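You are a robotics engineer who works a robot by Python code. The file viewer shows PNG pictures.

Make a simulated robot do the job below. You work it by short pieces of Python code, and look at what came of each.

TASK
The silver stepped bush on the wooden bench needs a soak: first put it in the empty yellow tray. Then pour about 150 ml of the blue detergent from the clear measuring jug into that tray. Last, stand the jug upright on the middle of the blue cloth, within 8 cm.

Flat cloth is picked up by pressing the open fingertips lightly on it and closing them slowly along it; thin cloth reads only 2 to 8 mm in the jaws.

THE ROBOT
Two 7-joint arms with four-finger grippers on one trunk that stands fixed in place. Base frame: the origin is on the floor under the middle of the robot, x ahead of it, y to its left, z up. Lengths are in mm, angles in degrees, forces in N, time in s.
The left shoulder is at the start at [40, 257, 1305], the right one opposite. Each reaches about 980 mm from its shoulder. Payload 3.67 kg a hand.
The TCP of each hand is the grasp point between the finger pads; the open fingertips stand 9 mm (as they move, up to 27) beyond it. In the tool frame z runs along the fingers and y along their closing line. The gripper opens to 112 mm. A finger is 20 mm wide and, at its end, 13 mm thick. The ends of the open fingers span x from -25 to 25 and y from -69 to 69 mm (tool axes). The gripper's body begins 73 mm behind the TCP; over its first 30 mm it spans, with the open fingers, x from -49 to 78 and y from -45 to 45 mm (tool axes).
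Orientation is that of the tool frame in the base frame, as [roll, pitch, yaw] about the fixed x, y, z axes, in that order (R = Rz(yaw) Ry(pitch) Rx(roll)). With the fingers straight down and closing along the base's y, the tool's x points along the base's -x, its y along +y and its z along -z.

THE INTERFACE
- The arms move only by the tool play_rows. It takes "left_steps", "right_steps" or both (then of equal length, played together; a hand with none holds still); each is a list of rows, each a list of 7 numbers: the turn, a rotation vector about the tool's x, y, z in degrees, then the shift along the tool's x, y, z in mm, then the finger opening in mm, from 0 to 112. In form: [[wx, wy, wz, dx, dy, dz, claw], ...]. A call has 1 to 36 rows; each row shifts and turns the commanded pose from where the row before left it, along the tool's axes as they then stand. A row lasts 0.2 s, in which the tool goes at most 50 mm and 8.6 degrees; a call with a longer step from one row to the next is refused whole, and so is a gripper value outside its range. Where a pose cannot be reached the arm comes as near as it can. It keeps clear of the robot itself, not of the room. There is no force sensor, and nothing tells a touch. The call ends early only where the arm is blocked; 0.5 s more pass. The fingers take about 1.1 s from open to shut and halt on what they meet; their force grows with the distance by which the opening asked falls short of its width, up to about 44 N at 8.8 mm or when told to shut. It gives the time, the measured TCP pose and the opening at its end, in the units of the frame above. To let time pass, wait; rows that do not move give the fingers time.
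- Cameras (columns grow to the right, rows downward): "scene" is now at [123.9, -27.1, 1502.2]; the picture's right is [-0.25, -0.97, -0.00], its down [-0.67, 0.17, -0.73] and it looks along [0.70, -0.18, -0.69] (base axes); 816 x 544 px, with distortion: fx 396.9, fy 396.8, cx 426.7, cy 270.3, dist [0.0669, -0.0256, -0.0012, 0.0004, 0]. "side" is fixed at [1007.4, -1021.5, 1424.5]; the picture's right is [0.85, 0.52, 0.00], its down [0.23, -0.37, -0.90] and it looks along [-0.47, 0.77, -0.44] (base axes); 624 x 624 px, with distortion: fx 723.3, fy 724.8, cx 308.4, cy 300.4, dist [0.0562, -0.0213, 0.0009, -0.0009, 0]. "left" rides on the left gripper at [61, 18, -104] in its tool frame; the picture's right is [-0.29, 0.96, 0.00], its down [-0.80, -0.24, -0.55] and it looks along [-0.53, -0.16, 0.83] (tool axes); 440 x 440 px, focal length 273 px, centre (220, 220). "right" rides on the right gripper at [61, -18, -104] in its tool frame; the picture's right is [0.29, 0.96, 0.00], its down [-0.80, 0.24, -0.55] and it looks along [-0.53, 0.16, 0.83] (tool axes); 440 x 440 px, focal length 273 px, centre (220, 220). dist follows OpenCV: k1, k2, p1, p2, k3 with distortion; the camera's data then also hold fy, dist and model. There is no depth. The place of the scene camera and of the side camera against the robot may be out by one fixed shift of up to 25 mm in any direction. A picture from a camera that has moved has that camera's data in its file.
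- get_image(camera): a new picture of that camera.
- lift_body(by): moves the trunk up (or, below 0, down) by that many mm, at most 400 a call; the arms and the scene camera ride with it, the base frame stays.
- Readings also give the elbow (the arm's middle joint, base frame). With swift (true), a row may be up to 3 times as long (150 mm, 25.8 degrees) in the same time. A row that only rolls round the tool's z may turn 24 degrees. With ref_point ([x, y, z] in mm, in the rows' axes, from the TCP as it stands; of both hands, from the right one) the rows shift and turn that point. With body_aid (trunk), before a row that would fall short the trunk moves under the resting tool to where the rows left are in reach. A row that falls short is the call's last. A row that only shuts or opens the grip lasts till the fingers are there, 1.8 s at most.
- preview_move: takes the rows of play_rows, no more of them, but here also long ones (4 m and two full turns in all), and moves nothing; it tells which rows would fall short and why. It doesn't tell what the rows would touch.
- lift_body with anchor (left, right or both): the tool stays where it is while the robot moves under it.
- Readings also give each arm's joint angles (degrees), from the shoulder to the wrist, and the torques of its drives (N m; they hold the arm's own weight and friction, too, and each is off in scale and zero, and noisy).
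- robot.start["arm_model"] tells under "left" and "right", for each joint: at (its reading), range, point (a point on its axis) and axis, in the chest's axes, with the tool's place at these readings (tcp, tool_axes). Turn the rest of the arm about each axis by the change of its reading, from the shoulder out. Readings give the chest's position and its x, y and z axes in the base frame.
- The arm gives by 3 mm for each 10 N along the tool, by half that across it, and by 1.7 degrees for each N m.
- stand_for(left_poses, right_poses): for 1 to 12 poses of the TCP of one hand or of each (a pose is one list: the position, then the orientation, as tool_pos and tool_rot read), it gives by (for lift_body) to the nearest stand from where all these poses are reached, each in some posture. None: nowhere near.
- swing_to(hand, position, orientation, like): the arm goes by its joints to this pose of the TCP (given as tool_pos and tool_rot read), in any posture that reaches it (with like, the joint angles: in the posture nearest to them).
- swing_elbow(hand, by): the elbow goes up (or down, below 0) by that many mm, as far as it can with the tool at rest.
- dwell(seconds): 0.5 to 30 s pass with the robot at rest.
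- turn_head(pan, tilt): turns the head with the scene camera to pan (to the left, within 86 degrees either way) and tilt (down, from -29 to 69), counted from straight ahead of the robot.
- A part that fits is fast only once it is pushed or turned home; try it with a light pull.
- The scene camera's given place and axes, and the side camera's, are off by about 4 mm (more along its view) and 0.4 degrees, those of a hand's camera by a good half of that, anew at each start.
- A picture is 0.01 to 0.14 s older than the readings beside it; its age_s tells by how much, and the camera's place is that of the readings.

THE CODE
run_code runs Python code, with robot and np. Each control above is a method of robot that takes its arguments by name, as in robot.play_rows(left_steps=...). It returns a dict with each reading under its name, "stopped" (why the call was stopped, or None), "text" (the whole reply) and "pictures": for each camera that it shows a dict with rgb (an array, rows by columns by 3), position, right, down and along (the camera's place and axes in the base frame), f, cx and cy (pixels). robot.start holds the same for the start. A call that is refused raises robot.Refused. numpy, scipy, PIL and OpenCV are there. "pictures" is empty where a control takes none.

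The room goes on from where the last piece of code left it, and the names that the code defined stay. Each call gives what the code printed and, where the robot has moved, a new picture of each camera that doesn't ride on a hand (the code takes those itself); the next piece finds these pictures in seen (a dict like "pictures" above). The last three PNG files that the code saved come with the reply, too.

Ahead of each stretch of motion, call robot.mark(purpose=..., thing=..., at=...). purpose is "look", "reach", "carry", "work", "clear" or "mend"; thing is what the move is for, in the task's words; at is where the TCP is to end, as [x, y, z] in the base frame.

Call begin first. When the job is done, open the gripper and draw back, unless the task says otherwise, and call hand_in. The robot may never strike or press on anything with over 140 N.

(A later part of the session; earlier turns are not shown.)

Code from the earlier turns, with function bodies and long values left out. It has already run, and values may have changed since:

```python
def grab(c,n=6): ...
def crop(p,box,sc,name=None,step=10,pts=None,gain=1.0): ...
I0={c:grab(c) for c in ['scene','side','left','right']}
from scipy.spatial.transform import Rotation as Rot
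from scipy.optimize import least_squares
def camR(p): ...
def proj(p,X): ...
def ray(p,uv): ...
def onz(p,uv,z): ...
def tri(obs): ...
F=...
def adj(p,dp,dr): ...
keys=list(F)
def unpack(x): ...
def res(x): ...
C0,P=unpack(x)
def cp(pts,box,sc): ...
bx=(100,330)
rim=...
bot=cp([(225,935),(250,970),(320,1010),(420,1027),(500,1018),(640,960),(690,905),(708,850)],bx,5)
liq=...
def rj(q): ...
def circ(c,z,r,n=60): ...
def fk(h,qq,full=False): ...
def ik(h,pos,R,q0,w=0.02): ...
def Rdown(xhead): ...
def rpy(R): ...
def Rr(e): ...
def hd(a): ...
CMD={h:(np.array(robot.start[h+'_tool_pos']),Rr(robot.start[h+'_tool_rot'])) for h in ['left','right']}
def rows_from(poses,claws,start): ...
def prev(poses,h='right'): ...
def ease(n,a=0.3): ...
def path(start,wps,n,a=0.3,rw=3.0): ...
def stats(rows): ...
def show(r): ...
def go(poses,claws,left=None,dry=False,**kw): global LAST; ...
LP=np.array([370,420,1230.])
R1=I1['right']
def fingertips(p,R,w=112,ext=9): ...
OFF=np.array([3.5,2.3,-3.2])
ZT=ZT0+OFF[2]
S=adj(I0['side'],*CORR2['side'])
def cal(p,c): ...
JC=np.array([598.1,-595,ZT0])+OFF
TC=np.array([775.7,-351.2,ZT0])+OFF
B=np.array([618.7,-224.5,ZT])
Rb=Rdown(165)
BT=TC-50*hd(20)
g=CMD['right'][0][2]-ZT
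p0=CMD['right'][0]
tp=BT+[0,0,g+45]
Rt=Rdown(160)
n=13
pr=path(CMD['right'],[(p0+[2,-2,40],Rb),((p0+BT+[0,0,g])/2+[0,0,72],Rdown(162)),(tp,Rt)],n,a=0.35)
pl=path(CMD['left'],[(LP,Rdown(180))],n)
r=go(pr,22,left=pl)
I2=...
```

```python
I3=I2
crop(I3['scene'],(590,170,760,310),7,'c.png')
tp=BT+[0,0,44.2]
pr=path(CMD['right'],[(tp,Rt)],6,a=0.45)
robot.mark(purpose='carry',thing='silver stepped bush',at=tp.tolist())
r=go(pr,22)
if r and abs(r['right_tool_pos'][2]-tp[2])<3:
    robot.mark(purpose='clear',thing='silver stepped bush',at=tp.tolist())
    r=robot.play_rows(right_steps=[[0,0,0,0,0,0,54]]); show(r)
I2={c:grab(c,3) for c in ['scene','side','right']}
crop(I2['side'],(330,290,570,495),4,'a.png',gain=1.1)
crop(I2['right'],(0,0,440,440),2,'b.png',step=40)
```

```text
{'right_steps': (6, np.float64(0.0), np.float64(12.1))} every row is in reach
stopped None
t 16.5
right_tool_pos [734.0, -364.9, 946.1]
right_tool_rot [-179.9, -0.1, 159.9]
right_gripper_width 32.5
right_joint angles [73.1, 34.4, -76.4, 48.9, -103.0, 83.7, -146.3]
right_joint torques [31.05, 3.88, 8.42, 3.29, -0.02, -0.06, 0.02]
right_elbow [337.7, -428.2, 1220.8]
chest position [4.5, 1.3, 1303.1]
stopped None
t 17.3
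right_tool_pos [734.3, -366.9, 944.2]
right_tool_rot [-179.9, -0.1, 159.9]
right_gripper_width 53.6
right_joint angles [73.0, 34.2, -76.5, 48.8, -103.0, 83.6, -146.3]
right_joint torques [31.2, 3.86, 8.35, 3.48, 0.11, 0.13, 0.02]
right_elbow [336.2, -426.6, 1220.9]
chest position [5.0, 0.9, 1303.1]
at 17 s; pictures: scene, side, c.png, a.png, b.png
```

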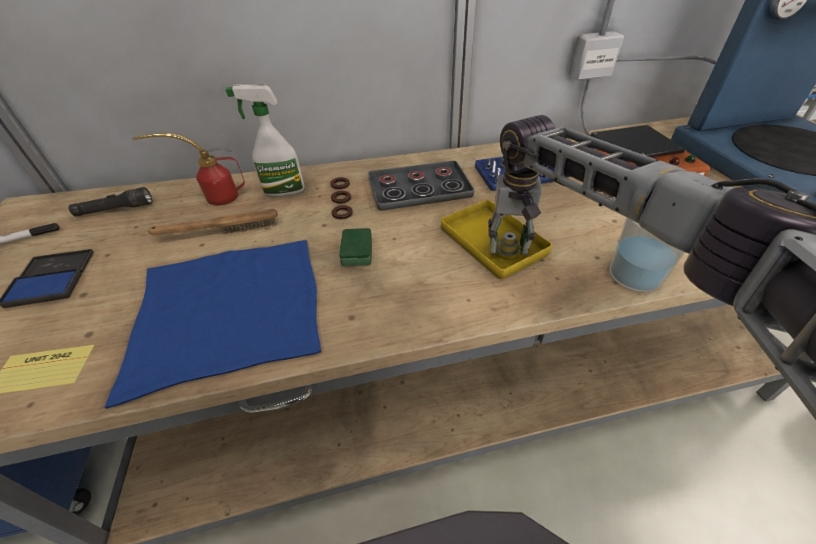

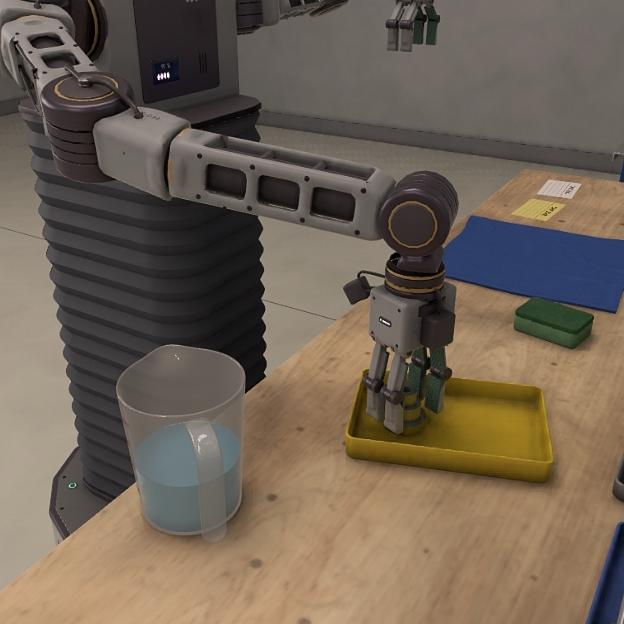

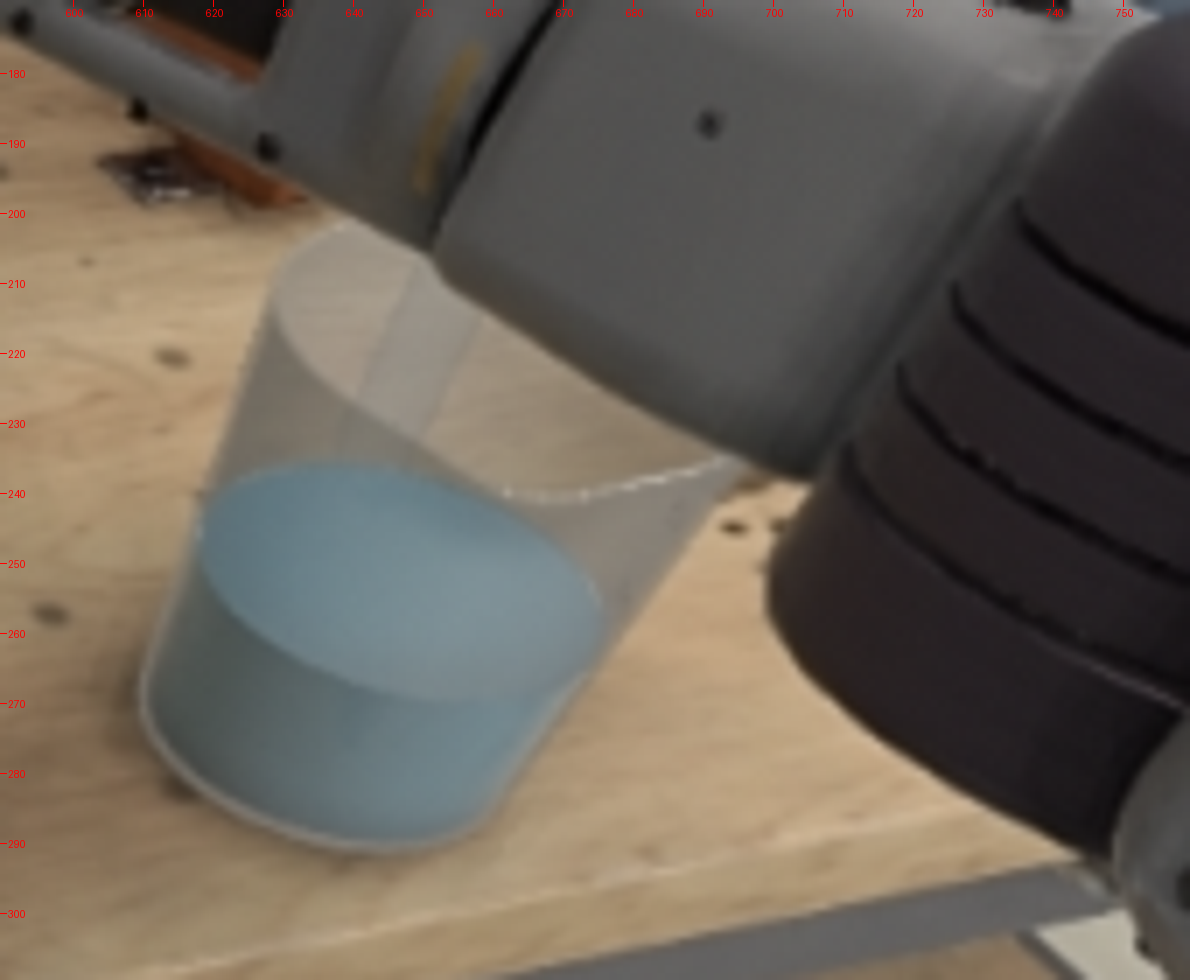

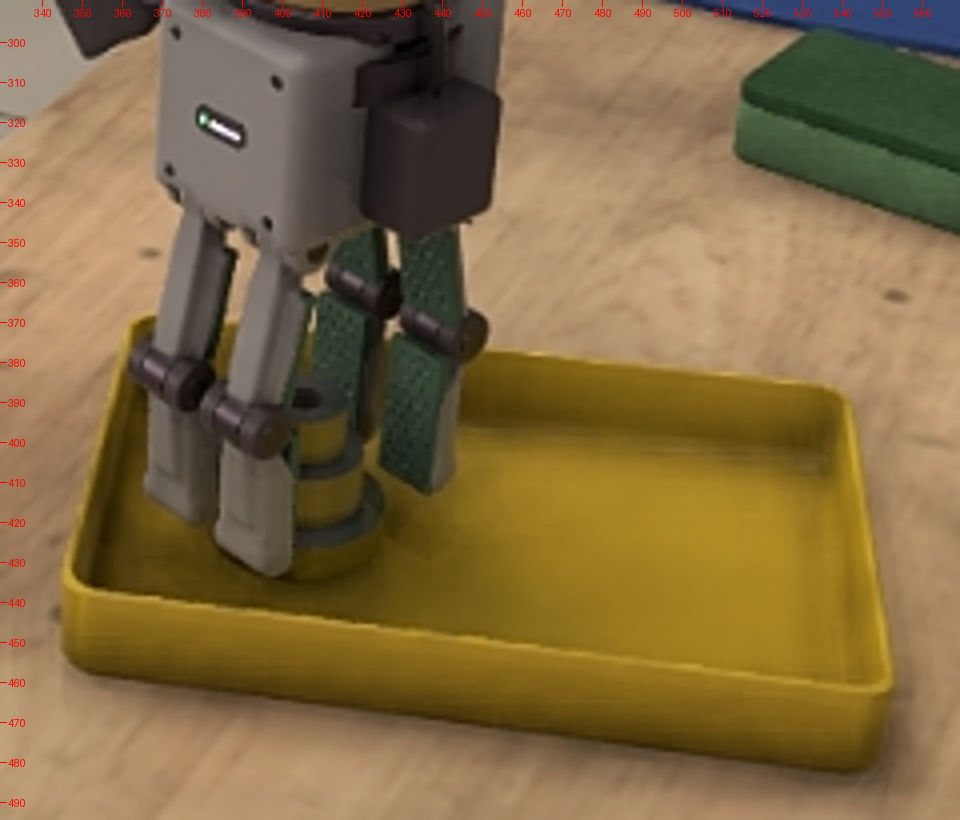

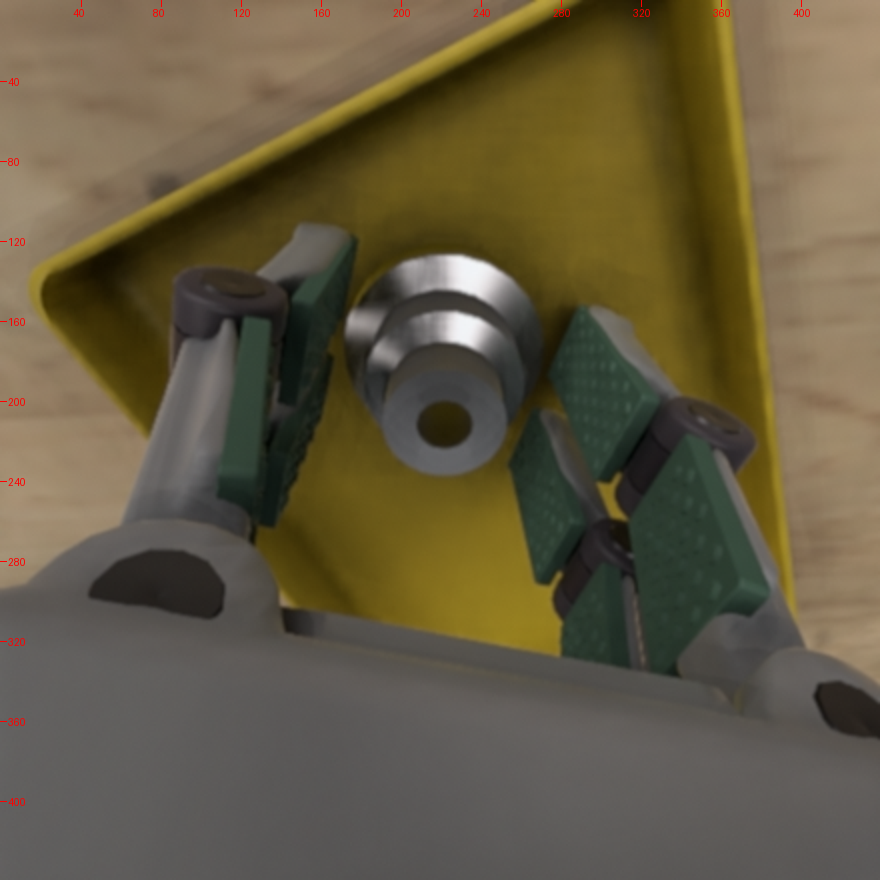

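```python
def onplane(p,uv,P0,nrm):
    d=ray(p,uv); return p['position']+d*((P0-p['position'])@nrm)/(d@nrm)
sc3=cal(I3['scene'],'scene')
print('scene knots',proj(sc3,np.array([P[keys.index('F')],P[keys.index('D')]])+OFF))
# handle edges in side view (left, right)
L=cp([(430,472),(455,530),(478,590),(490,680),(497,800),(505,920),(512,1020)],bx,5)
Rr_=cp([(545,448),(575,505),(598,570),(612,660),(620,780),(627,900),(633,1000)],bx,5)
for phi in [-35,-36,-37,-38,-39]:
    nrm=hd(phi+90); print(phi)
    for w in [22]:
        for nm,pts,sg in [('L',L,-1),('R',Rr_,1)]:
            print('  ',nm,[(round((X-JC)@hd(phi)),round(X[2]-ZT)) for X in [onplane(S,uv,JC+sg*w/2*nrm,nrm) for uv in pts]])
        for nm,pts,sg in [('sL',[(649.3,207),(643.3,218),(638,231)],1),('sR',[(657.5,214.5),(653.3,223),(649.5,232)],-1)]:
            print('  ',nm,[(round((X-JC)@hd(phi)),round(X[2]-ZT)) for X in [onplane(sc3,uv,JC+sg*w/2*nrm,nrm) for uv in pts]])
for rr in [85,90,95,100,105]:
    print(rr,[onplane(S,uv,JC+rr*hd(-37),hd(-37))[2].round()-round(ZT) for uv in [(203,440),(207,455),(213,542)]])
```

```text
scene knots [[596.54 257.22]
 [556.6  277.94]]
-35
   L [(52, 131), (69, 129), (83, 127), (86, 110), (84, 83), (83, 55), (82, 31)]
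   R [(47, 126), (66, 126), (79, 121), (84, 106), (84, 80), (84, 52), (84, 29)]
   sL [(79, 115), (84, 84), (78, 55)]
   sR [(87, 96), (87, 75), (82, 55)]
-36
   L [(57, 134), (75, 134), (90, 132), (94, 116), (91, 89), (90, 61), (89, 38)]
   R [(51, 129), (70, 130), (84, 126), (90, 111), (90, 85), (90, 58), (90, 35)]
   sL [(85, 111), (91, 79), (84, 50)]
   sR [(94, 92), (93, 71), (88, 51)]
-37
   L [(63, 138), (82, 139), (99, 139), (103, 123), (100, 96), (99, 69), (98, 46)]
   R [(55, 132), (76, 134), (90, 131), (96, 116), (97, 91), (96, 64), (96, 41)]
   sL [(93, 106), (100, 74), (92, 45)]
   sR [(102, 88), (101, 66), (95, 46)]
-38
   L [(70, 143), (91, 146), (109, 147), (114, 132), (111, 105), (109, 79), (108, 56)]
   R [(59, 135), (82, 139), (98, 136), (104, 123), (105, 98), (104, 71), (104, 49)]
   sL [(102, 101), (110, 68), (101, 39)]
   sR [(111, 82), (110, 60), (104, 41)]
-39
   L [(80, 150), (103, 154), (122, 156), (127, 143), (124, 116), (122, 90), (121, 68)]
   R [(65, 140), (90, 145), (106, 143), (113, 130), (114, 106), (113, 80), (113, 58)]
   sL [(113, 94), (122, 60), (112, 31)]
   sR [(122, 76), (122, 54), (115, 34)]
85 [np.float64(134.0), np.float64(118.0), np.float64(20.0)]
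90 [np.float64(138.0), np.float64(122.0), np.float64(25.0)]
95 [np.float64(142.0), np.float64(126.0), np.float64(30.0)]
100 [np.float64(146.0), np.float64(130.0), np.float64(35.0)]
105 [np.float64(149.0), np.float64(134.0), np.float64(40.0)]
at 17 s; pictures: none, as the robot has not moved
```

```python
p0=CMD['right'][0]; Rh=Rdown(143)
HV=JC+85*hd(-37)+[0,0,195]
pr=path(CMD['right'],[(p0+[-1,-2,55],Rt),(np.array([712,-450,1075.]),Rdown(154)),(np.array([690,-560,1097.]),Rdown(147)),(HV,Rh)],15,a=0.3)
print(np.array([p for p,_ in pr]).round(0))
robot.mark(purpose='reach',thing='clear measuring jug',at=(JC+85*hd(-37)+[0,0,115]).tolist())
r=go(pr,54)
if r:
    I4={c:grab(c) for c in ['scene','side','right']}
    crop(I4['side'],(100,280,290,560),4,'a.png',gain=1.1)
    crop(I4['right'],(0,0,440,440),3,'b.png',step=20)
```

```text
[[ 732. -366.  948.]
 [ 732. -366.  960.]
 [ 732. -367.  981.]
 [ 731. -370. 1008.]
 [ 726. -388. 1035.]
 [ 719. -418. 1059.]
 [ 712. -450. 1075.]
 [ 706. -480. 1085.]
 [ 699. -514. 1092.]
 [ 693. -548. 1097.]
 [ 685. -581. 1097.]
 [ 678. -610. 1097.]
 [ 673. -631. 1096.]
 [ 670. -641. 1095.]
 [ 669. -644. 1095.]]
{'right_steps': (15, np.float64(2.1), np.float64(39.1))} every row is in reach
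stopped None
t 21.0
right_tool_pos [670.0, -645.2, 1095.7]
right_tool_rot [179.8, -0.3, 143.3]
right_gripper_width 53.6
right_joint angles [85.5, 49.7, -73.5, 34.6, -102.3, 95.0, -159.3]
right_joint torques [27.58, 2.24, 6.2, 3.5, 0.12, 0.13, -0.01]
right_elbow [290.7, -504.0, 1292.3]
chest position [5.6, -0.6, 1304.4]
at 21 s; pictures: scene, side, a.png, b.png
```

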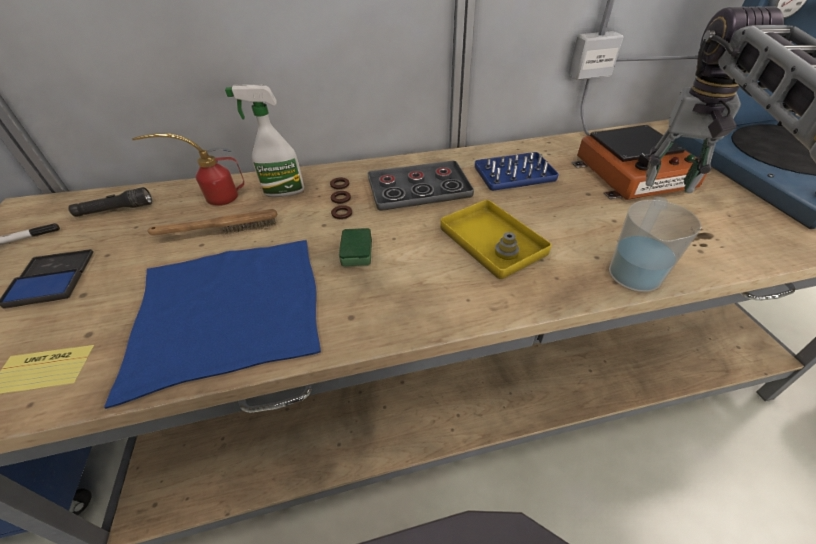

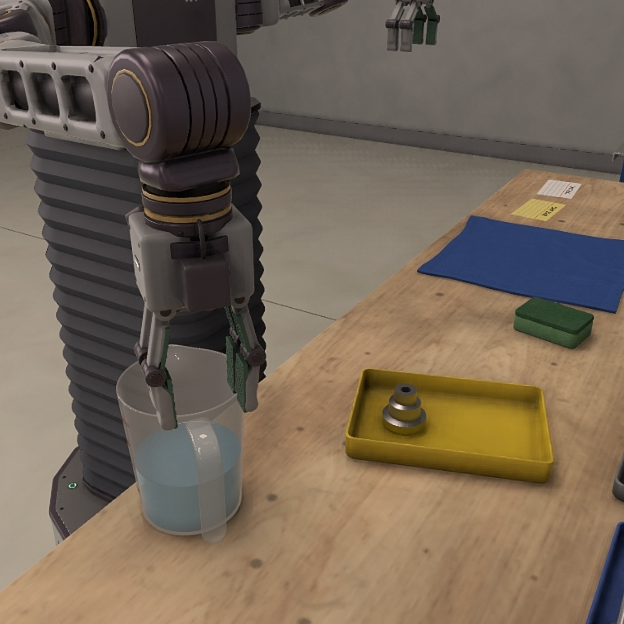

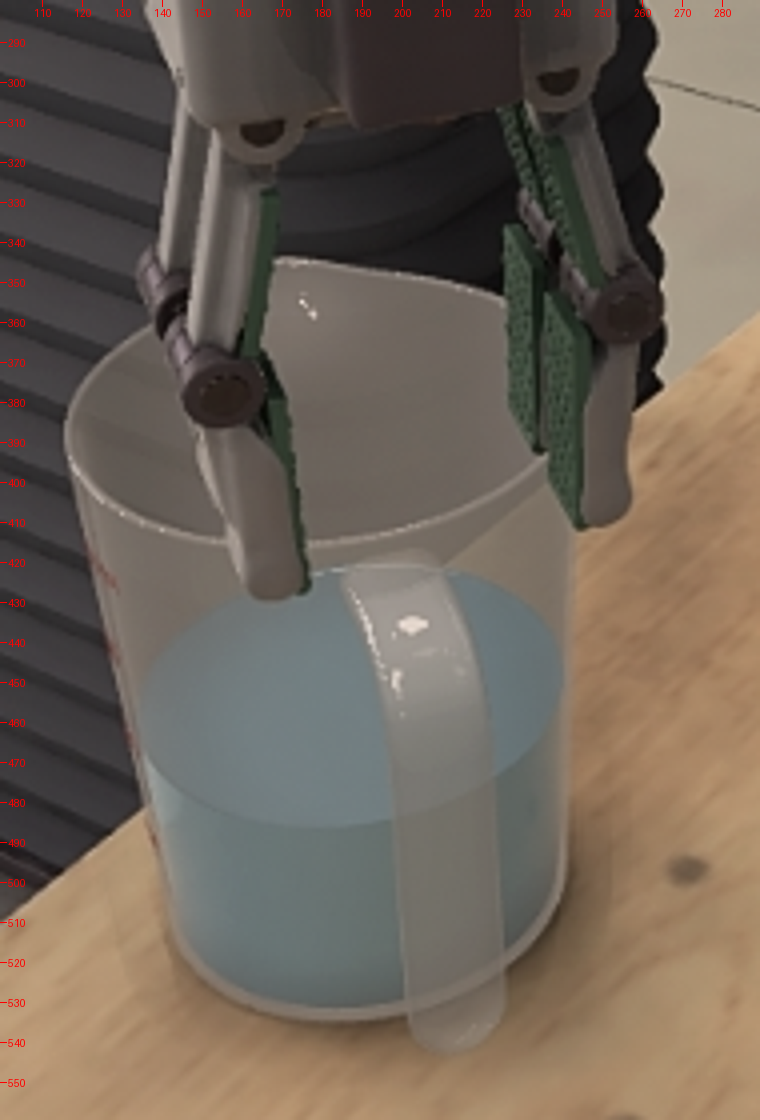

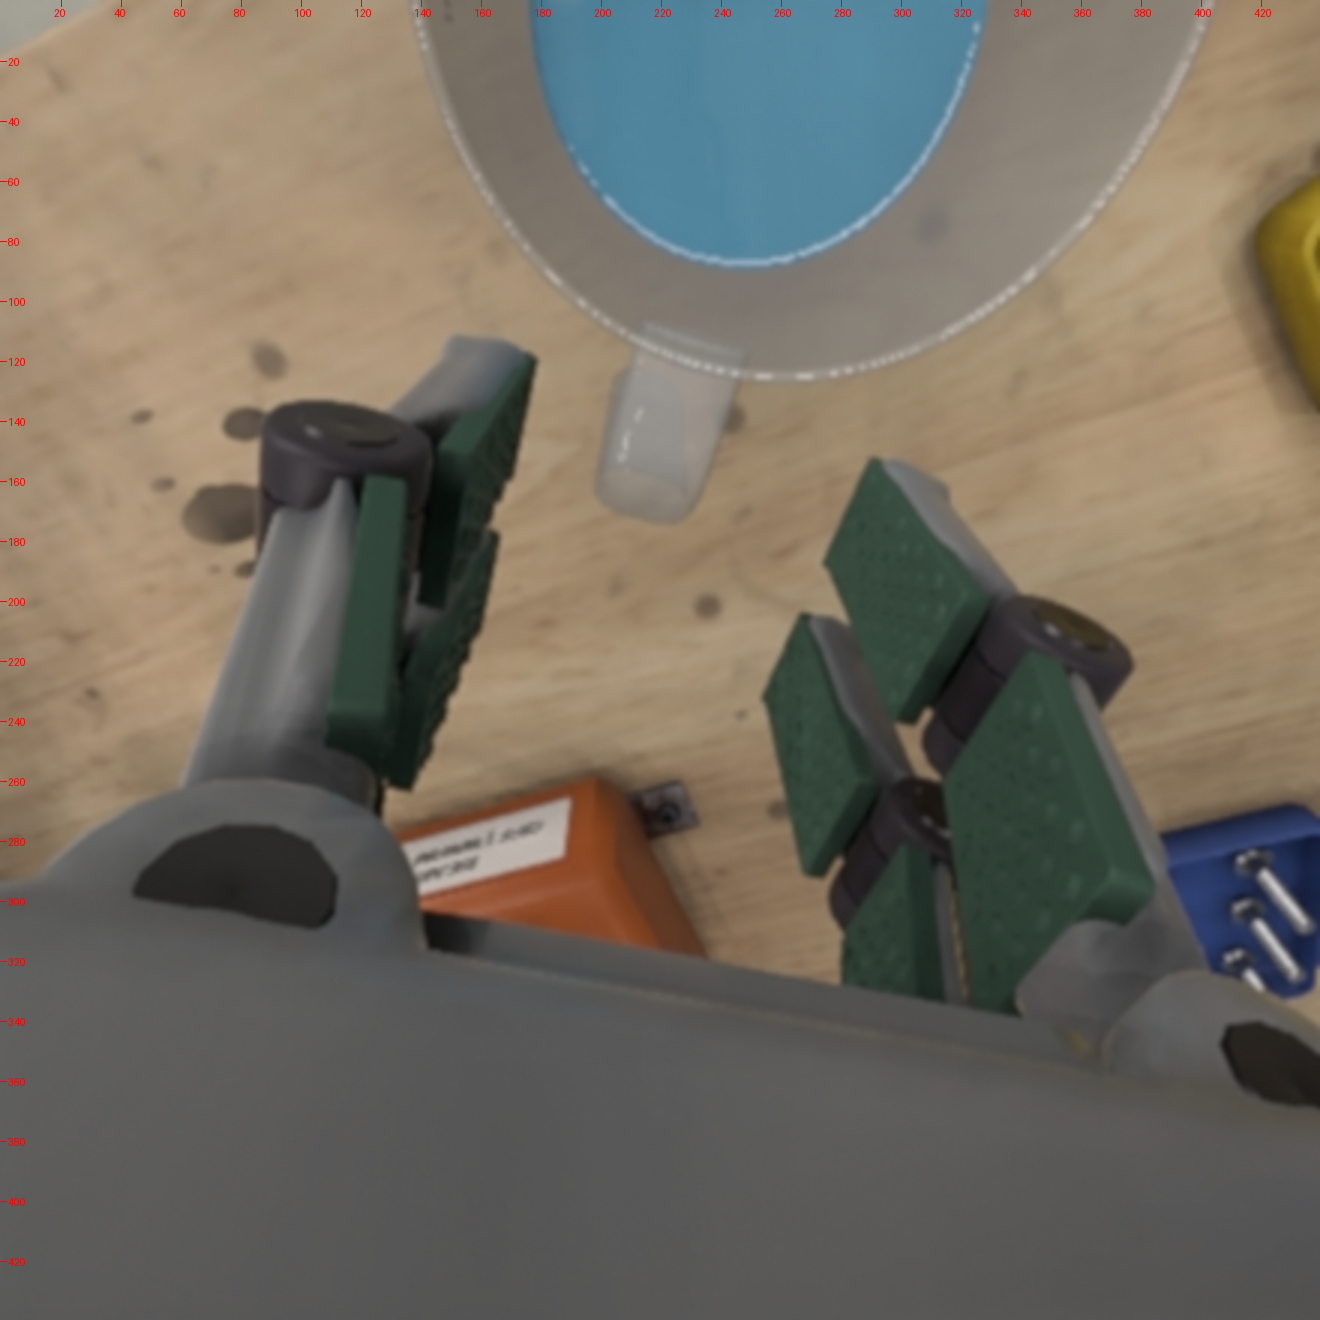

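```python
pm=np.array(r['right_tool_pos']);Rm=Rr(r['right_tool_rot'])
R4=I4['right']
crop(R4,(170,70,290,200),9,'a.png',gain=1.1)
crop(I4['scene'],(600,150,730,300),8,'b.png')
# hand-eye correction from open fingertips (I1)
pm1=np.array([702.2,-190.2,1028.3]);Rm1=Rr([180.0,0.1,165.1])
obs=np.array([(92.8,212.5),(307,262),(94.5,175.5),(325,234.5),(96.3,154),(335,218.3),(98,106),(357.5,182.5)])
def hadj(p,Rt_,v): return adj(p,Rt_@v[:3],Rt_@v[3:])
def f(v): return np.r_[((proj(hadj(R1,Rm1,v[:6]),fingertips(pm1,Rm1,112+v[7],9+v[6]))-obs)/0.7).ravel(),v[:3]/1.5,v[3:6]/0.2,v[6]/0.7,v[7]/0.7]
so=least_squares(f,np.zeros(8)); HE=so.x[:6]; print(so.x,so.fun[:16])
R4c=hadj(R4,Rm,HE)
print('knots',onz(R4c,(309.5,74.3),ZT),P[keys.index('F')]+OFF, onz(R4c,(235.5,201.5),ZT),onz(S,(303.5,622),ZT), onz(R4c,(243.5,138.5),ZT),onz(S,(255.5,562.7),ZT))
```

```text
[-1.98 -0.09  1.37 -0.03 -0.05  0.11 -0.3   0.73] [ 0.3  -0.2  -0.32  0.72  0.47 -0.17 -0.33 -0.43 -0.63  0.47 -0.22  0.07  0.35 -0.29  0.16  0.04]
knots [ 669.82 -553.37  900.31] [ 668.83 -548.27  900.49] [ 779.64 -665.32  900.31] [ 776.52 -658.7   900.31] [ 707.37 -632.18  900.31] [ 705.29 -627.47  900.31]
at 21 s; pictures: a.png, b.png
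```

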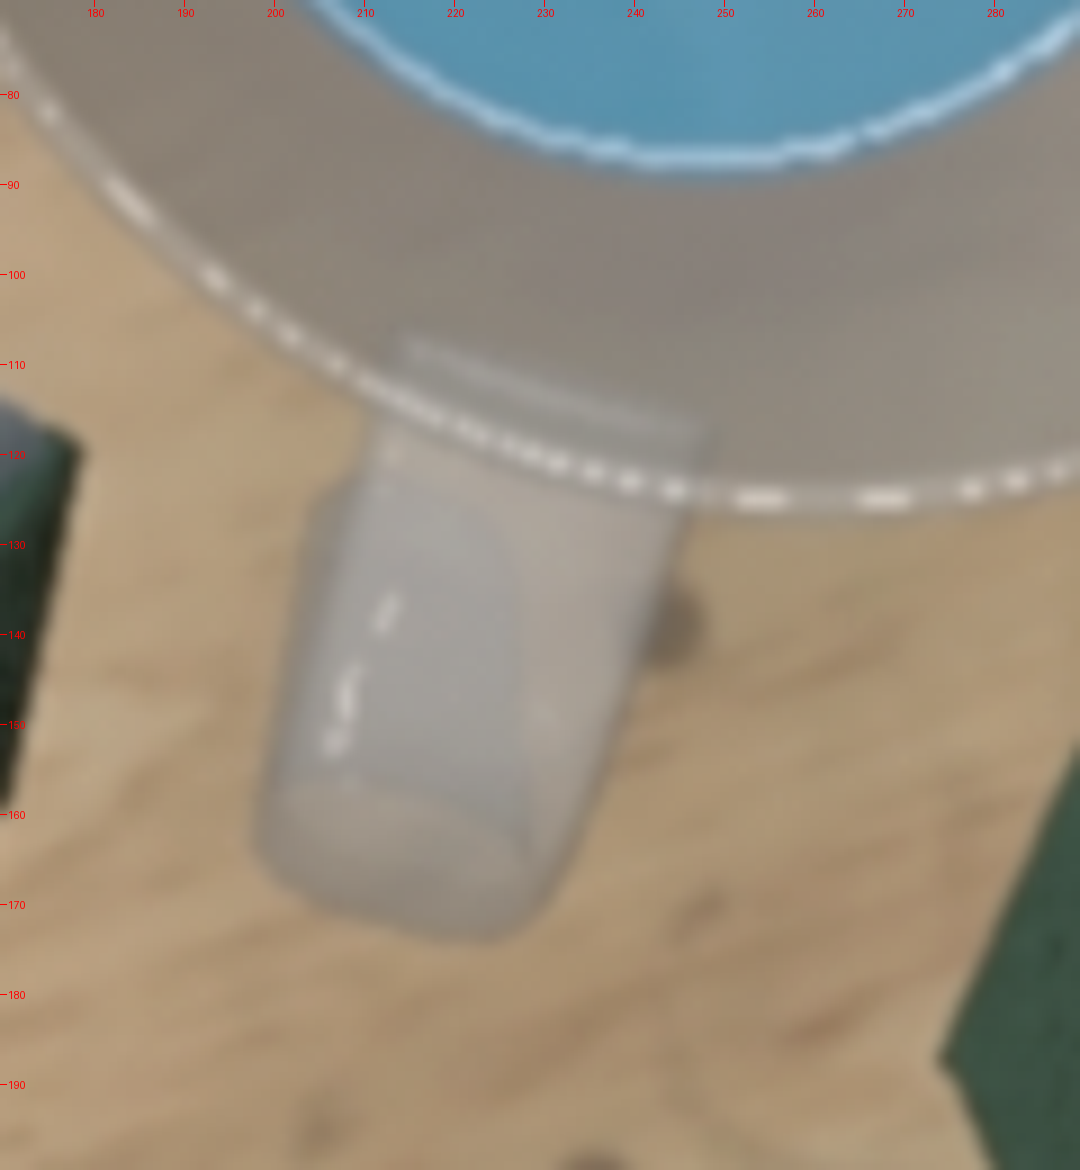

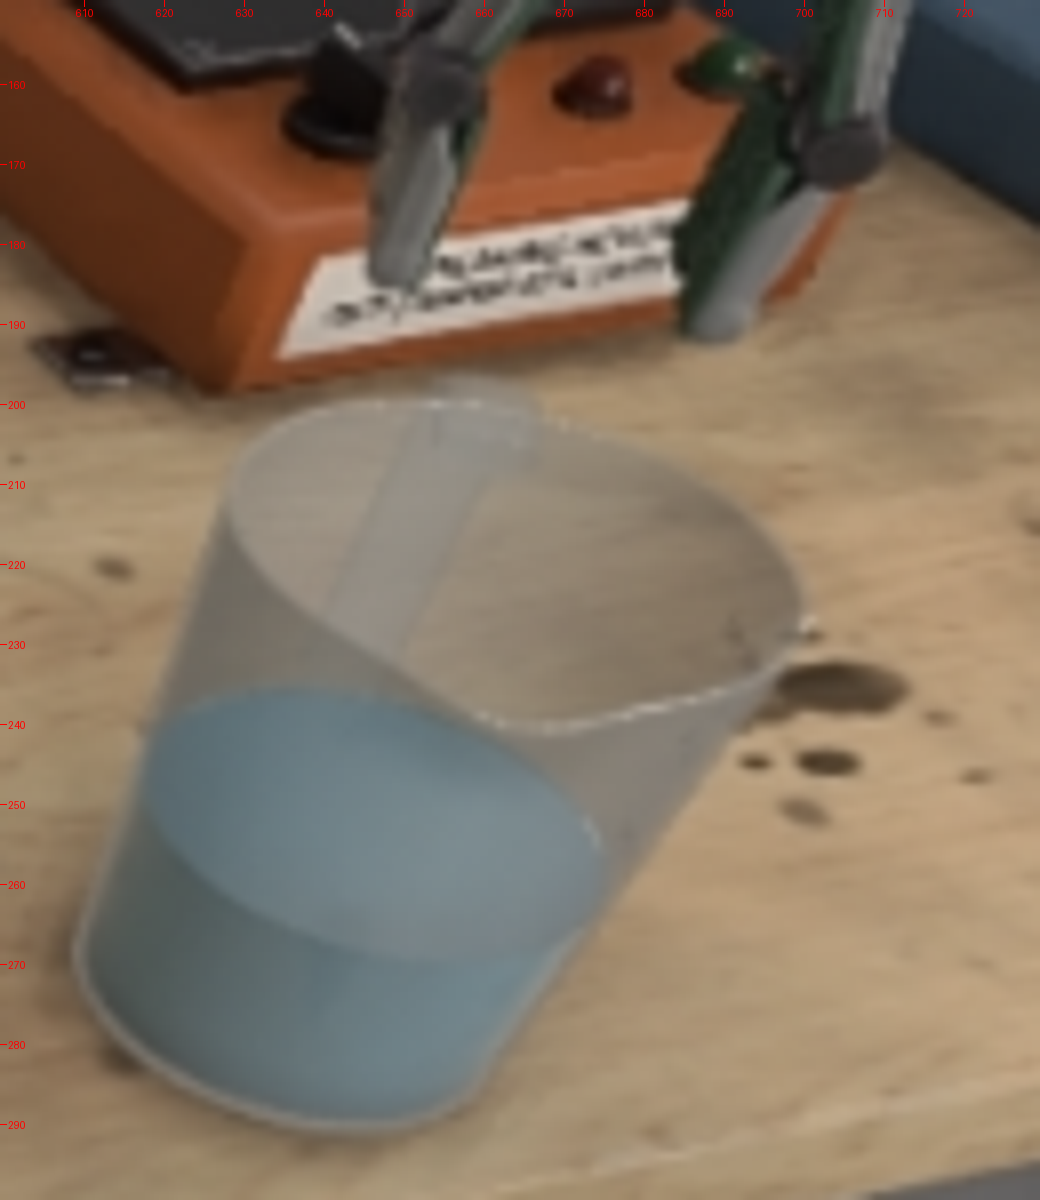

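```python
sc4=cal(I4['scene'],'scene')
# re-anchor scene camera on fixed knots
KN={k:P[keys.index(k)]+OFF for k in keys if k!='bush'}
def blob(p,uv,rad=4):
    g=p['rgb'].astype(float).mean(2); u,v=int(round(uv[0])),int(round(uv[1])); w=g[v-rad:v+rad+1,u-rad:u+rad+1]
    bg=np.median(np.r_[w[0],w[-1],w[:,0],w[:,-1]]); d=np.clip(bg-w-0.3*(bg-w.min()),0,None); yy,xx=np.mgrid[-rad:rad+1,-rad:rad+1]
    return np.array([u+(d*xx).sum()/d.sum(),v+(d*yy).sum()/d.sum()])
for k in 'ABCDF': print(k,proj(sc4,KN[k])[0],blob(sc4,proj(sc4,KN[k])[0]), F[k]['scene'],blob(I0['scene'],F[k]['scene']))
rimH=cp([(415,10),(437,90),(485,195),(553,276),(640,340),(760,376),(850,371),(950,335),(1030,275),(1130,160),(1210,10)],(0,0),3)
liqH=cp([(531,10),(542,80),(570,150),(620,212),(680,250),(750,263),(830,243),(900,190),(950,110),(980,25)],(0,0),3)
bs=(600,150)
rimS=cp([(228,510),(245,455),(300,415),(380,402),(470,404),(560,423),(650,460),(740,515),(795,580),(803,625),(775,665),(250,560)],bs,8)
spS=cp([(320,620),(400,668),(480,713),(545,729),(610,718),(700,697)],bs,8)
liqS=cp([(147,790),(165,725),(230,694),(310,687),(420,705),(520,755),(585,815),(605,875),(570,938),(470,962),(350,943),(250,897),(180,845)],bs,8)
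botS=cp([(75,960),(95,1020),(160,1082),(260,1125),(350,1135),(430,1122),(475,1090)],bs,8)
KH={'F':(309.5,74.3),'G':(243.5,138.5),'H':(235.5,201.5)}
KW={'F':KN['F'],'G':onz(S,(255.5,562.7),ZT),'H':onz(S,(303.5,622),ZT)}
def tooladj(p,piv,v):
    q=adj(p,np.zeros(3),v[3:]); q['position']=piv+v[:3]+Rot.from_rotvec(np.radians(v[3:])).apply(p['position']-piv); return q
def rj(q):
    c=q[:2]; Hc=tooladj(R4c,pm,q[7:13]); Sc=adj(sc4,q[13:16],np.zeros(3)); r=[]
    for cam,pts,z,R,sg in [(S,bot,ZT+1,q[2],.7),(S,rim,q[3],q[4],.7),(S,liq,q[5],q[6],.7),(Hc,rimH,q[3],q[4],.4),(Hc,liqH,q[5],q[6]-0.4,.5),(Sc,rimS,q[3],q[4],1.2),(Sc,liqS,q[5],q[6],1.2),(Sc,botS,ZT+1,q[2],1.2)]:
        r+=[(np.linalg.norm(onz(cam,uv,z)[:2]-c)-R)/sg for uv in pts]
    for k in KH: r+=list((proj(Hc,KW[k])[0]-KH[k])/0.7)
    for k in 'ABCDF': r+=list((proj(Sc,KN[k])[0]-blob(sc4,proj(sc4,KN[k])[0]))/0.3)
    return np.r_[r,q[7:10]/3,q[10:13]/0.5,q[13:16]/2]
so=least_squares(rj,np.r_[JC[:2],50,ZT+143,58.6,ZT+60,50.7,np.zeros(9)]); q=so.x; print(q,so.cost); print(so.fun.round(1))
Hc=tooladj(R4c,pm,q[7:13]); Sc=adj(sc4,q[13:16],np.zeros(3)); JC=np.r_[q[:2],ZT]; Q4=q.copy()
Rtrue=Rot.from_rotvec(np.radians(q[10:13])).as_matrix()@Rm
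crop(I4['side'],(100,280,290,560),4,'a.png',gain=1.1,pts=proj(S,fingertips(pm+q[7:10],Rtrue,54.3,24.5)))
crop(I4['scene'],(600,150,730,300),8,'b.png',pts=proj(Sc,fingertips(pm+q[7:10],Rtrue,54.3,24.5)))
for uv in spS:
    for z in [0,-3]:
        X=onz(Sc,uv,q[3]+z); d=X[:2]-q[:2]; print(z,np.linalg.norm(d).round(1),np.degrees(np.arctan2(d[1],d[0])).round(1),end=' | ')
    print()
for z in [125,130,135]:
    print(z,[ (round(float((X-JC)@hd(-37)),1),round(float((X-JC)@hd(53)),1)) for X in [onz(Hc,uv,ZT+z) for uv in [(213,108),(248,117),(209,122),(245,130),(203,143),(238.5,150),(197.5,162),(230,169),(215,173)]]])
```

```text
A [467.75 299.63] [467.7  299.93] (467, 300) [467.11 300.17]
B [350.66 317.09] [350.72 317.35] (350, 317.4) [350.21 317.69]
C [393.54 238.22] [393.5  238.49] (393, 238.7) [392.9  238.79]
D [556.14 277.84] [556.31 278.06] (555.6, 278) [555.65 278.19]
F [596.08 257.12] [596.47 257.29] (595.5, 257) [595.81 257.45]
[ 602.59 -593.78   49.53 1044.36   58.28  961.85   50.77    0.61    4.18   -3.6     0.34    0.29    0.06    1.56   -0.29   -1.03] 48.00201829820228
[-0.1 -0.2 -1.2 -1.4 -1.6  0.6  0.8  0.3  1.3  1.9  1.8  0.3 -0.5 -1.9 -1.2 -0.2 -0.2 -0.1 -0.3 -1.2  0.9 -0.7  0.8  0.2  0.8  0.1  0.1 -0.2  0.3  0.2  1.6
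  0.2 -1.3 -1.5 -2.7 -2.2 -0.2  0.   0.7 -0.6 -0.6  0.2  0.7  1.1 -0.7 -1.1  0.2  0.8  0.5  0.1 -0.7 -0.8 -0.4  0.2  0.6 -0.5  0.9  0.5 -0.1  0.8  0.1  0.4
 -0.1 -1.6 -1.1 -0.2  0.4  0.1  1.  -0.2  0.5  0.6  1.1  2.3  1.3  1.2  0.8  1.4  0.8 -0.6 -2.1 -1.1 -0.4  0.8  1.9  1.8  0.6  0.2 -0.1  0.8 -0.2 -1.1 -0.3
  0.5 -0.6  0.7 -0.2 -0.7  0.1  0.1 -0.6  0.6 -0.1  0.1 -0.1  0.2  1.4 -1.2  0.7  0.6  0.1  0.8 -0.1 -0.5]
0 59.2 103.8 | -3 55.1 101.5 | 
0 61.5 123.0 | -3 56.9 122.4 | 
0 68.5 138.6 | -3 63.9 139.2 | 
0 69.4 148.9 | -3 65.1 150.3 | 
0 63.0 161.1 | -3 59.2 163.6 | 
0 58.3 -177.7 | -3 55.7 -173.5 | 
125 [(58.5, -9.4), (57.3, 12.1), (66.9, -9.5), (65.0, 13.0), (80.3, -9.6), (78.1, 13.3), (93.5, -9.8), (91.9, 12.1), (97.6, 3.3)]
130 [(57.6, -9.6), (56.4, 11.3), (65.7, -9.6), (63.9, 12.1), (78.7, -9.8), (76.6, 12.4), (91.5, -10.0), (90.0, 11.3), (95.5, 2.8)]
135 [(56.6, -9.8), (55.5, 10.5), (64.5, -9.8), (62.8, 11.3), (77.1, -10.0), (75.1, 11.6), (89.5, -10.2), (88.1, 10.4), (93.4, 2.2)]
at 21 s; pictures: a.png, b.png
```

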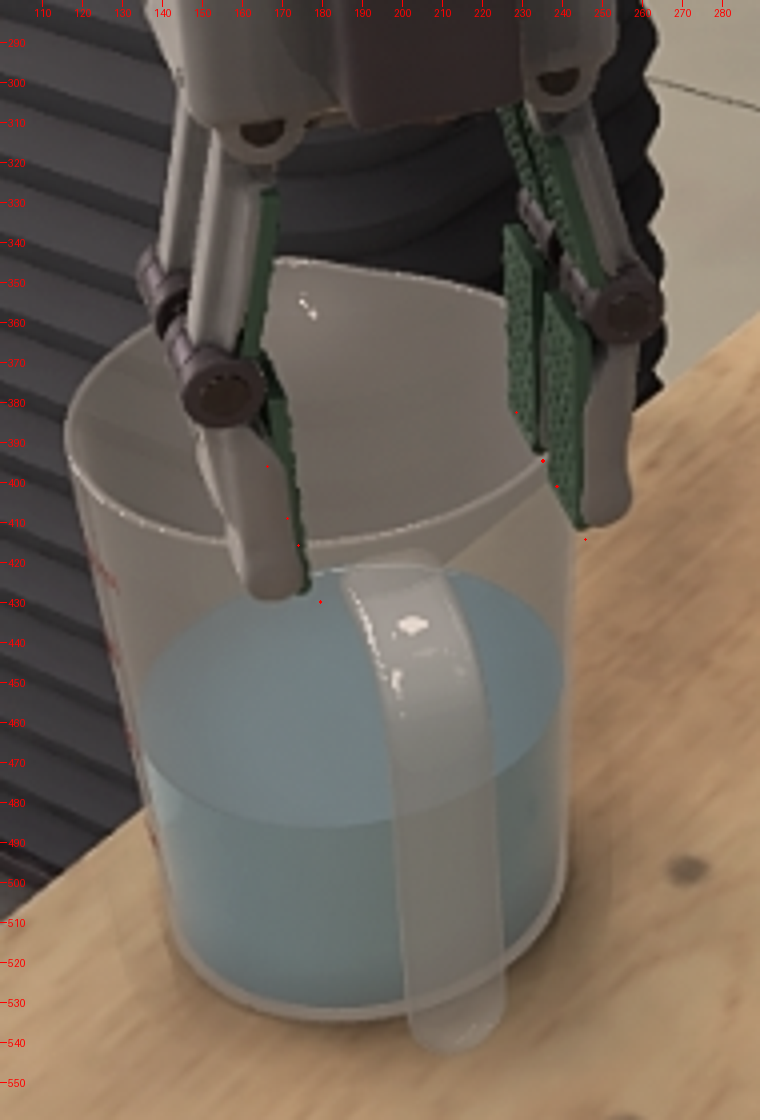

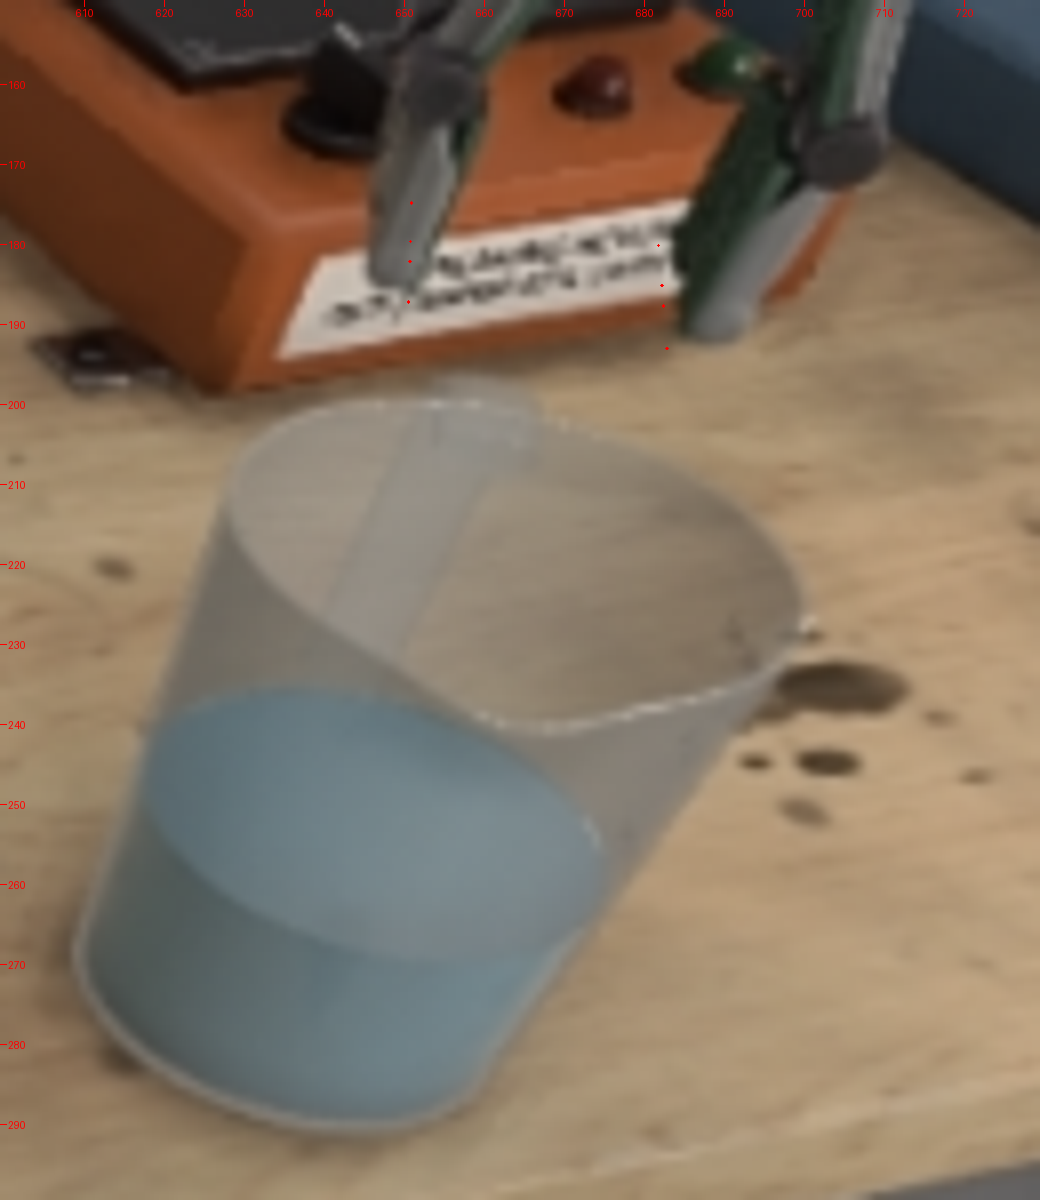

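```python
R1c=hadj(R1,Rm1,HE)
for uv,y in [((419,249),56.4),((357.5,182.5),56.4),((26,143),-56.4),((98,106),-56.4)]:
    X=onplane(R1c,uv,pm1+Rm1[:,1]*y,Rm1[:,1]); print(Rm1.T@(X-pm1))
# handle profile
phi=-36.4; nrm=hd(phi+90)
prof=[(57,134),(70,134.5),(82,132),(90,124),(92.5,112),(92,90),(91,60),(90,38)]
def handle_pts(prof,phi,w=10.5,c=JC):
    pr_=np.array(prof,float); t=np.linspace(0,len(pr_)-1,40); a=np.c_[np.interp(t,range(len(pr_)),pr_[:,0]),np.interp(t,range(len(pr_)),pr_[:,1])]
    return np.array([c+rr*hd(phi)+[0,0,z]+s*w*hd(phi+90) for rr,z in a for s in (-1,1)])
W=handle_pts(prof,phi)
crop(I0['side'],(160,400,260,555),7,'a.png',pts=proj(S,W))
crop(R4,(170,70,290,200),8,'b.png',pts=proj(Hc,W))
crop(I4['scene'],(620,180,700,250),12,'c.png',pts=proj(Sc,W))
```

```text
[ 24.46  56.4  -36.99]
[24.96 56.4   8.84]
[ 25.67 -56.4  -37.84]
[ 24.94 -56.4    8.55]
at 21 s; pictures: a.png, b.png, c.png
```

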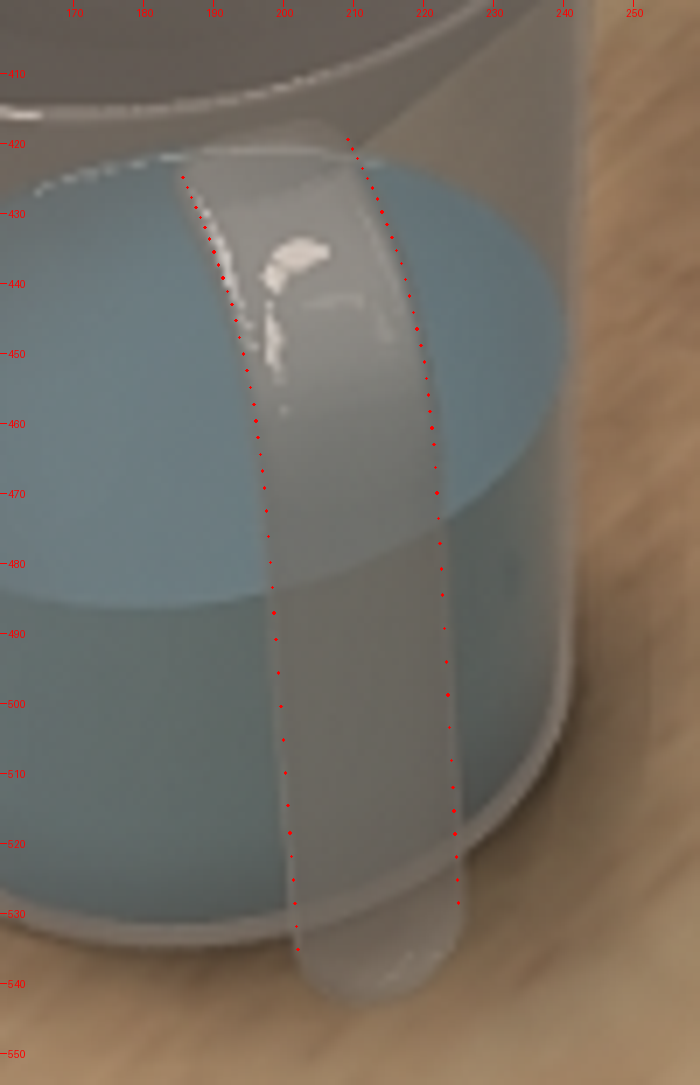

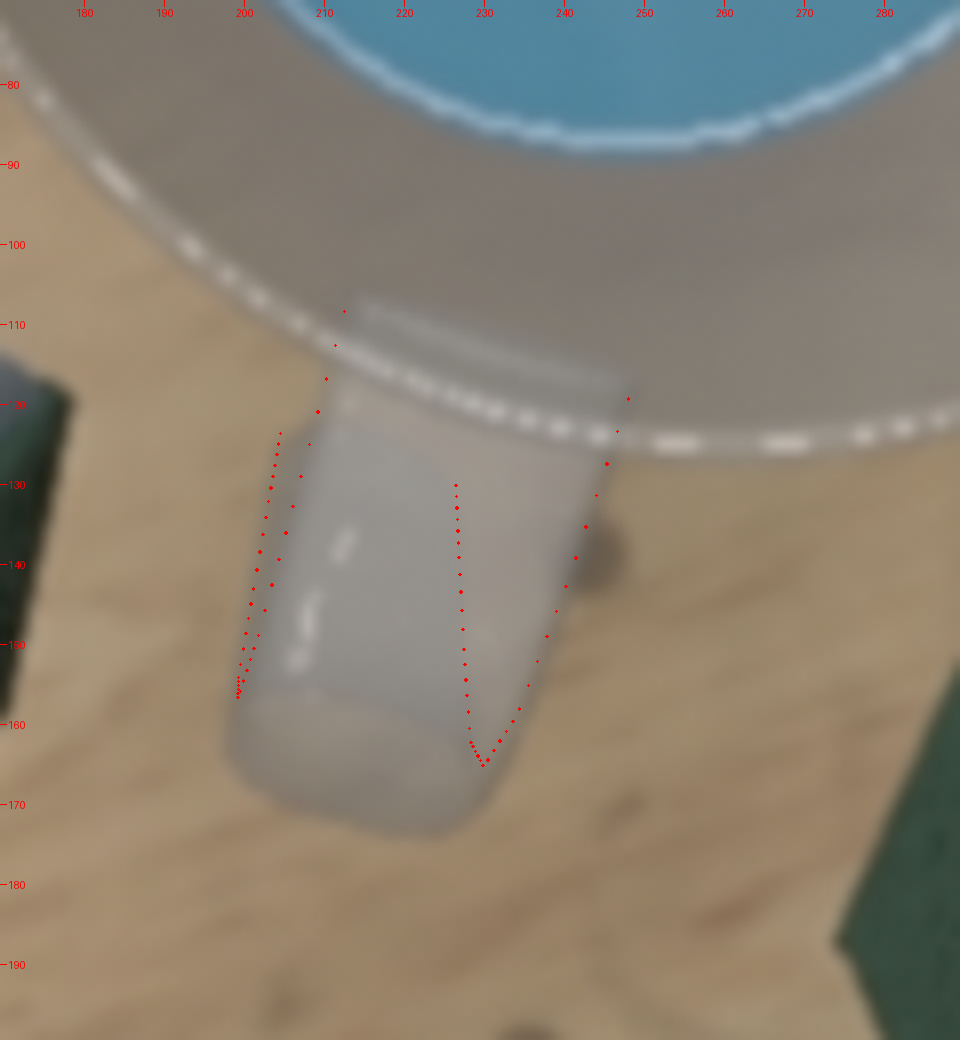

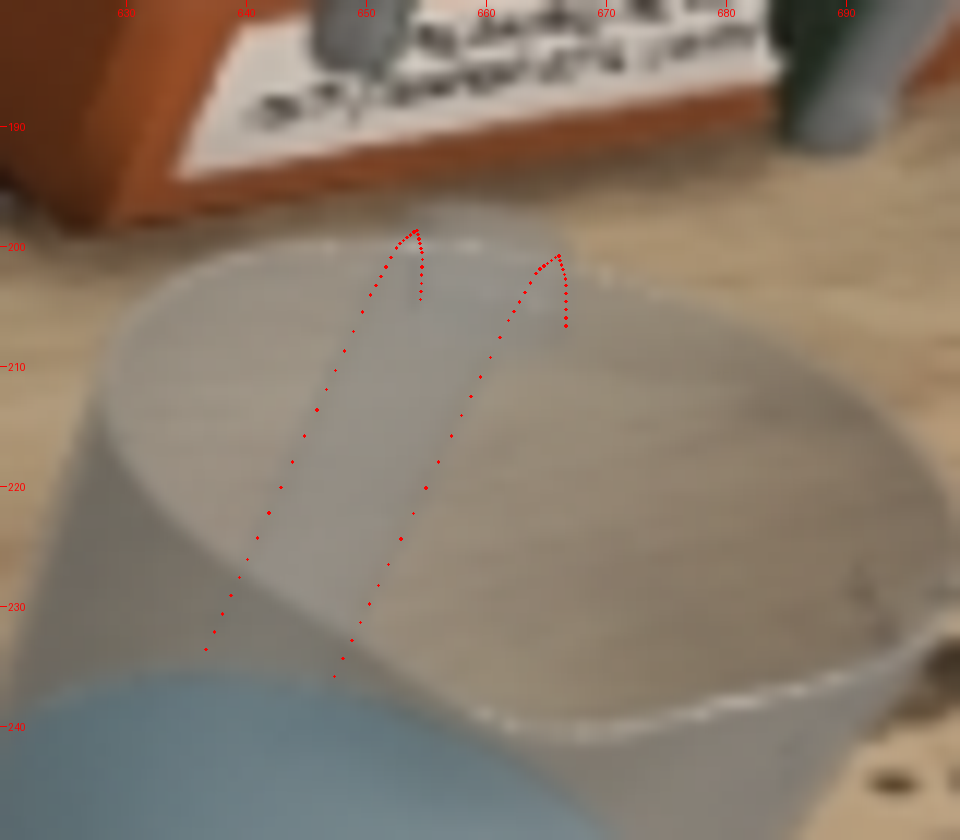

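```python
PHI=-36.4; DOFF=np.array([0.3,3.0,-2.3])
tp=JC+84.8*hd(PHI)+[0,0,127]-DOFF; Rh=Rdown(180+PHI-0.2)
print(tp,CMD['right'][0])
pr=path(CMD['right'],[(tp,Rh)],8,a=0.4)
robot.mark(purpose='reach',thing='clear measuring jug',at=tp.tolist())
r=go(pr,[54,54,50,46,42,42,42,42])
if r:
    I5={c:grab(c) for c in ['scene','side','right']}
    crop(I5['side'],(100,300,290,560),4,'a.png',gain=1.1)
    crop(I5['right'],(0,0,440,440),3,'b.png',step=20)
    crop(I5['scene'],(600,150,730,300),6,'c.png')
```

```text
[ 670.54 -647.1  1029.61] [ 669.48 -643.85 1095.31]
{'right_steps': (8, np.float64(0.1), np.float64(13.2))} every row is in reach
stopped None
t 22.9
right_tool_pos [671.6, -645.5, 1029.1]
right_tool_rot [179.9, -0.3, 143.3]
right_gripper_width 42.3
right_joint angles [80.0, 48.1, -73.4, 31.8, -101.0, 89.0, -160.6]
right_joint torques [27.52, 4.46, 5.97, 3.16, 0.22, 0.04, 0.02]
right_elbow [291.7, -499.4, 1269.2]
chest position [5.7, -0.6, 1304.4]
at 23 s; pictures: scene, side, a.png, b.png, c.png
```

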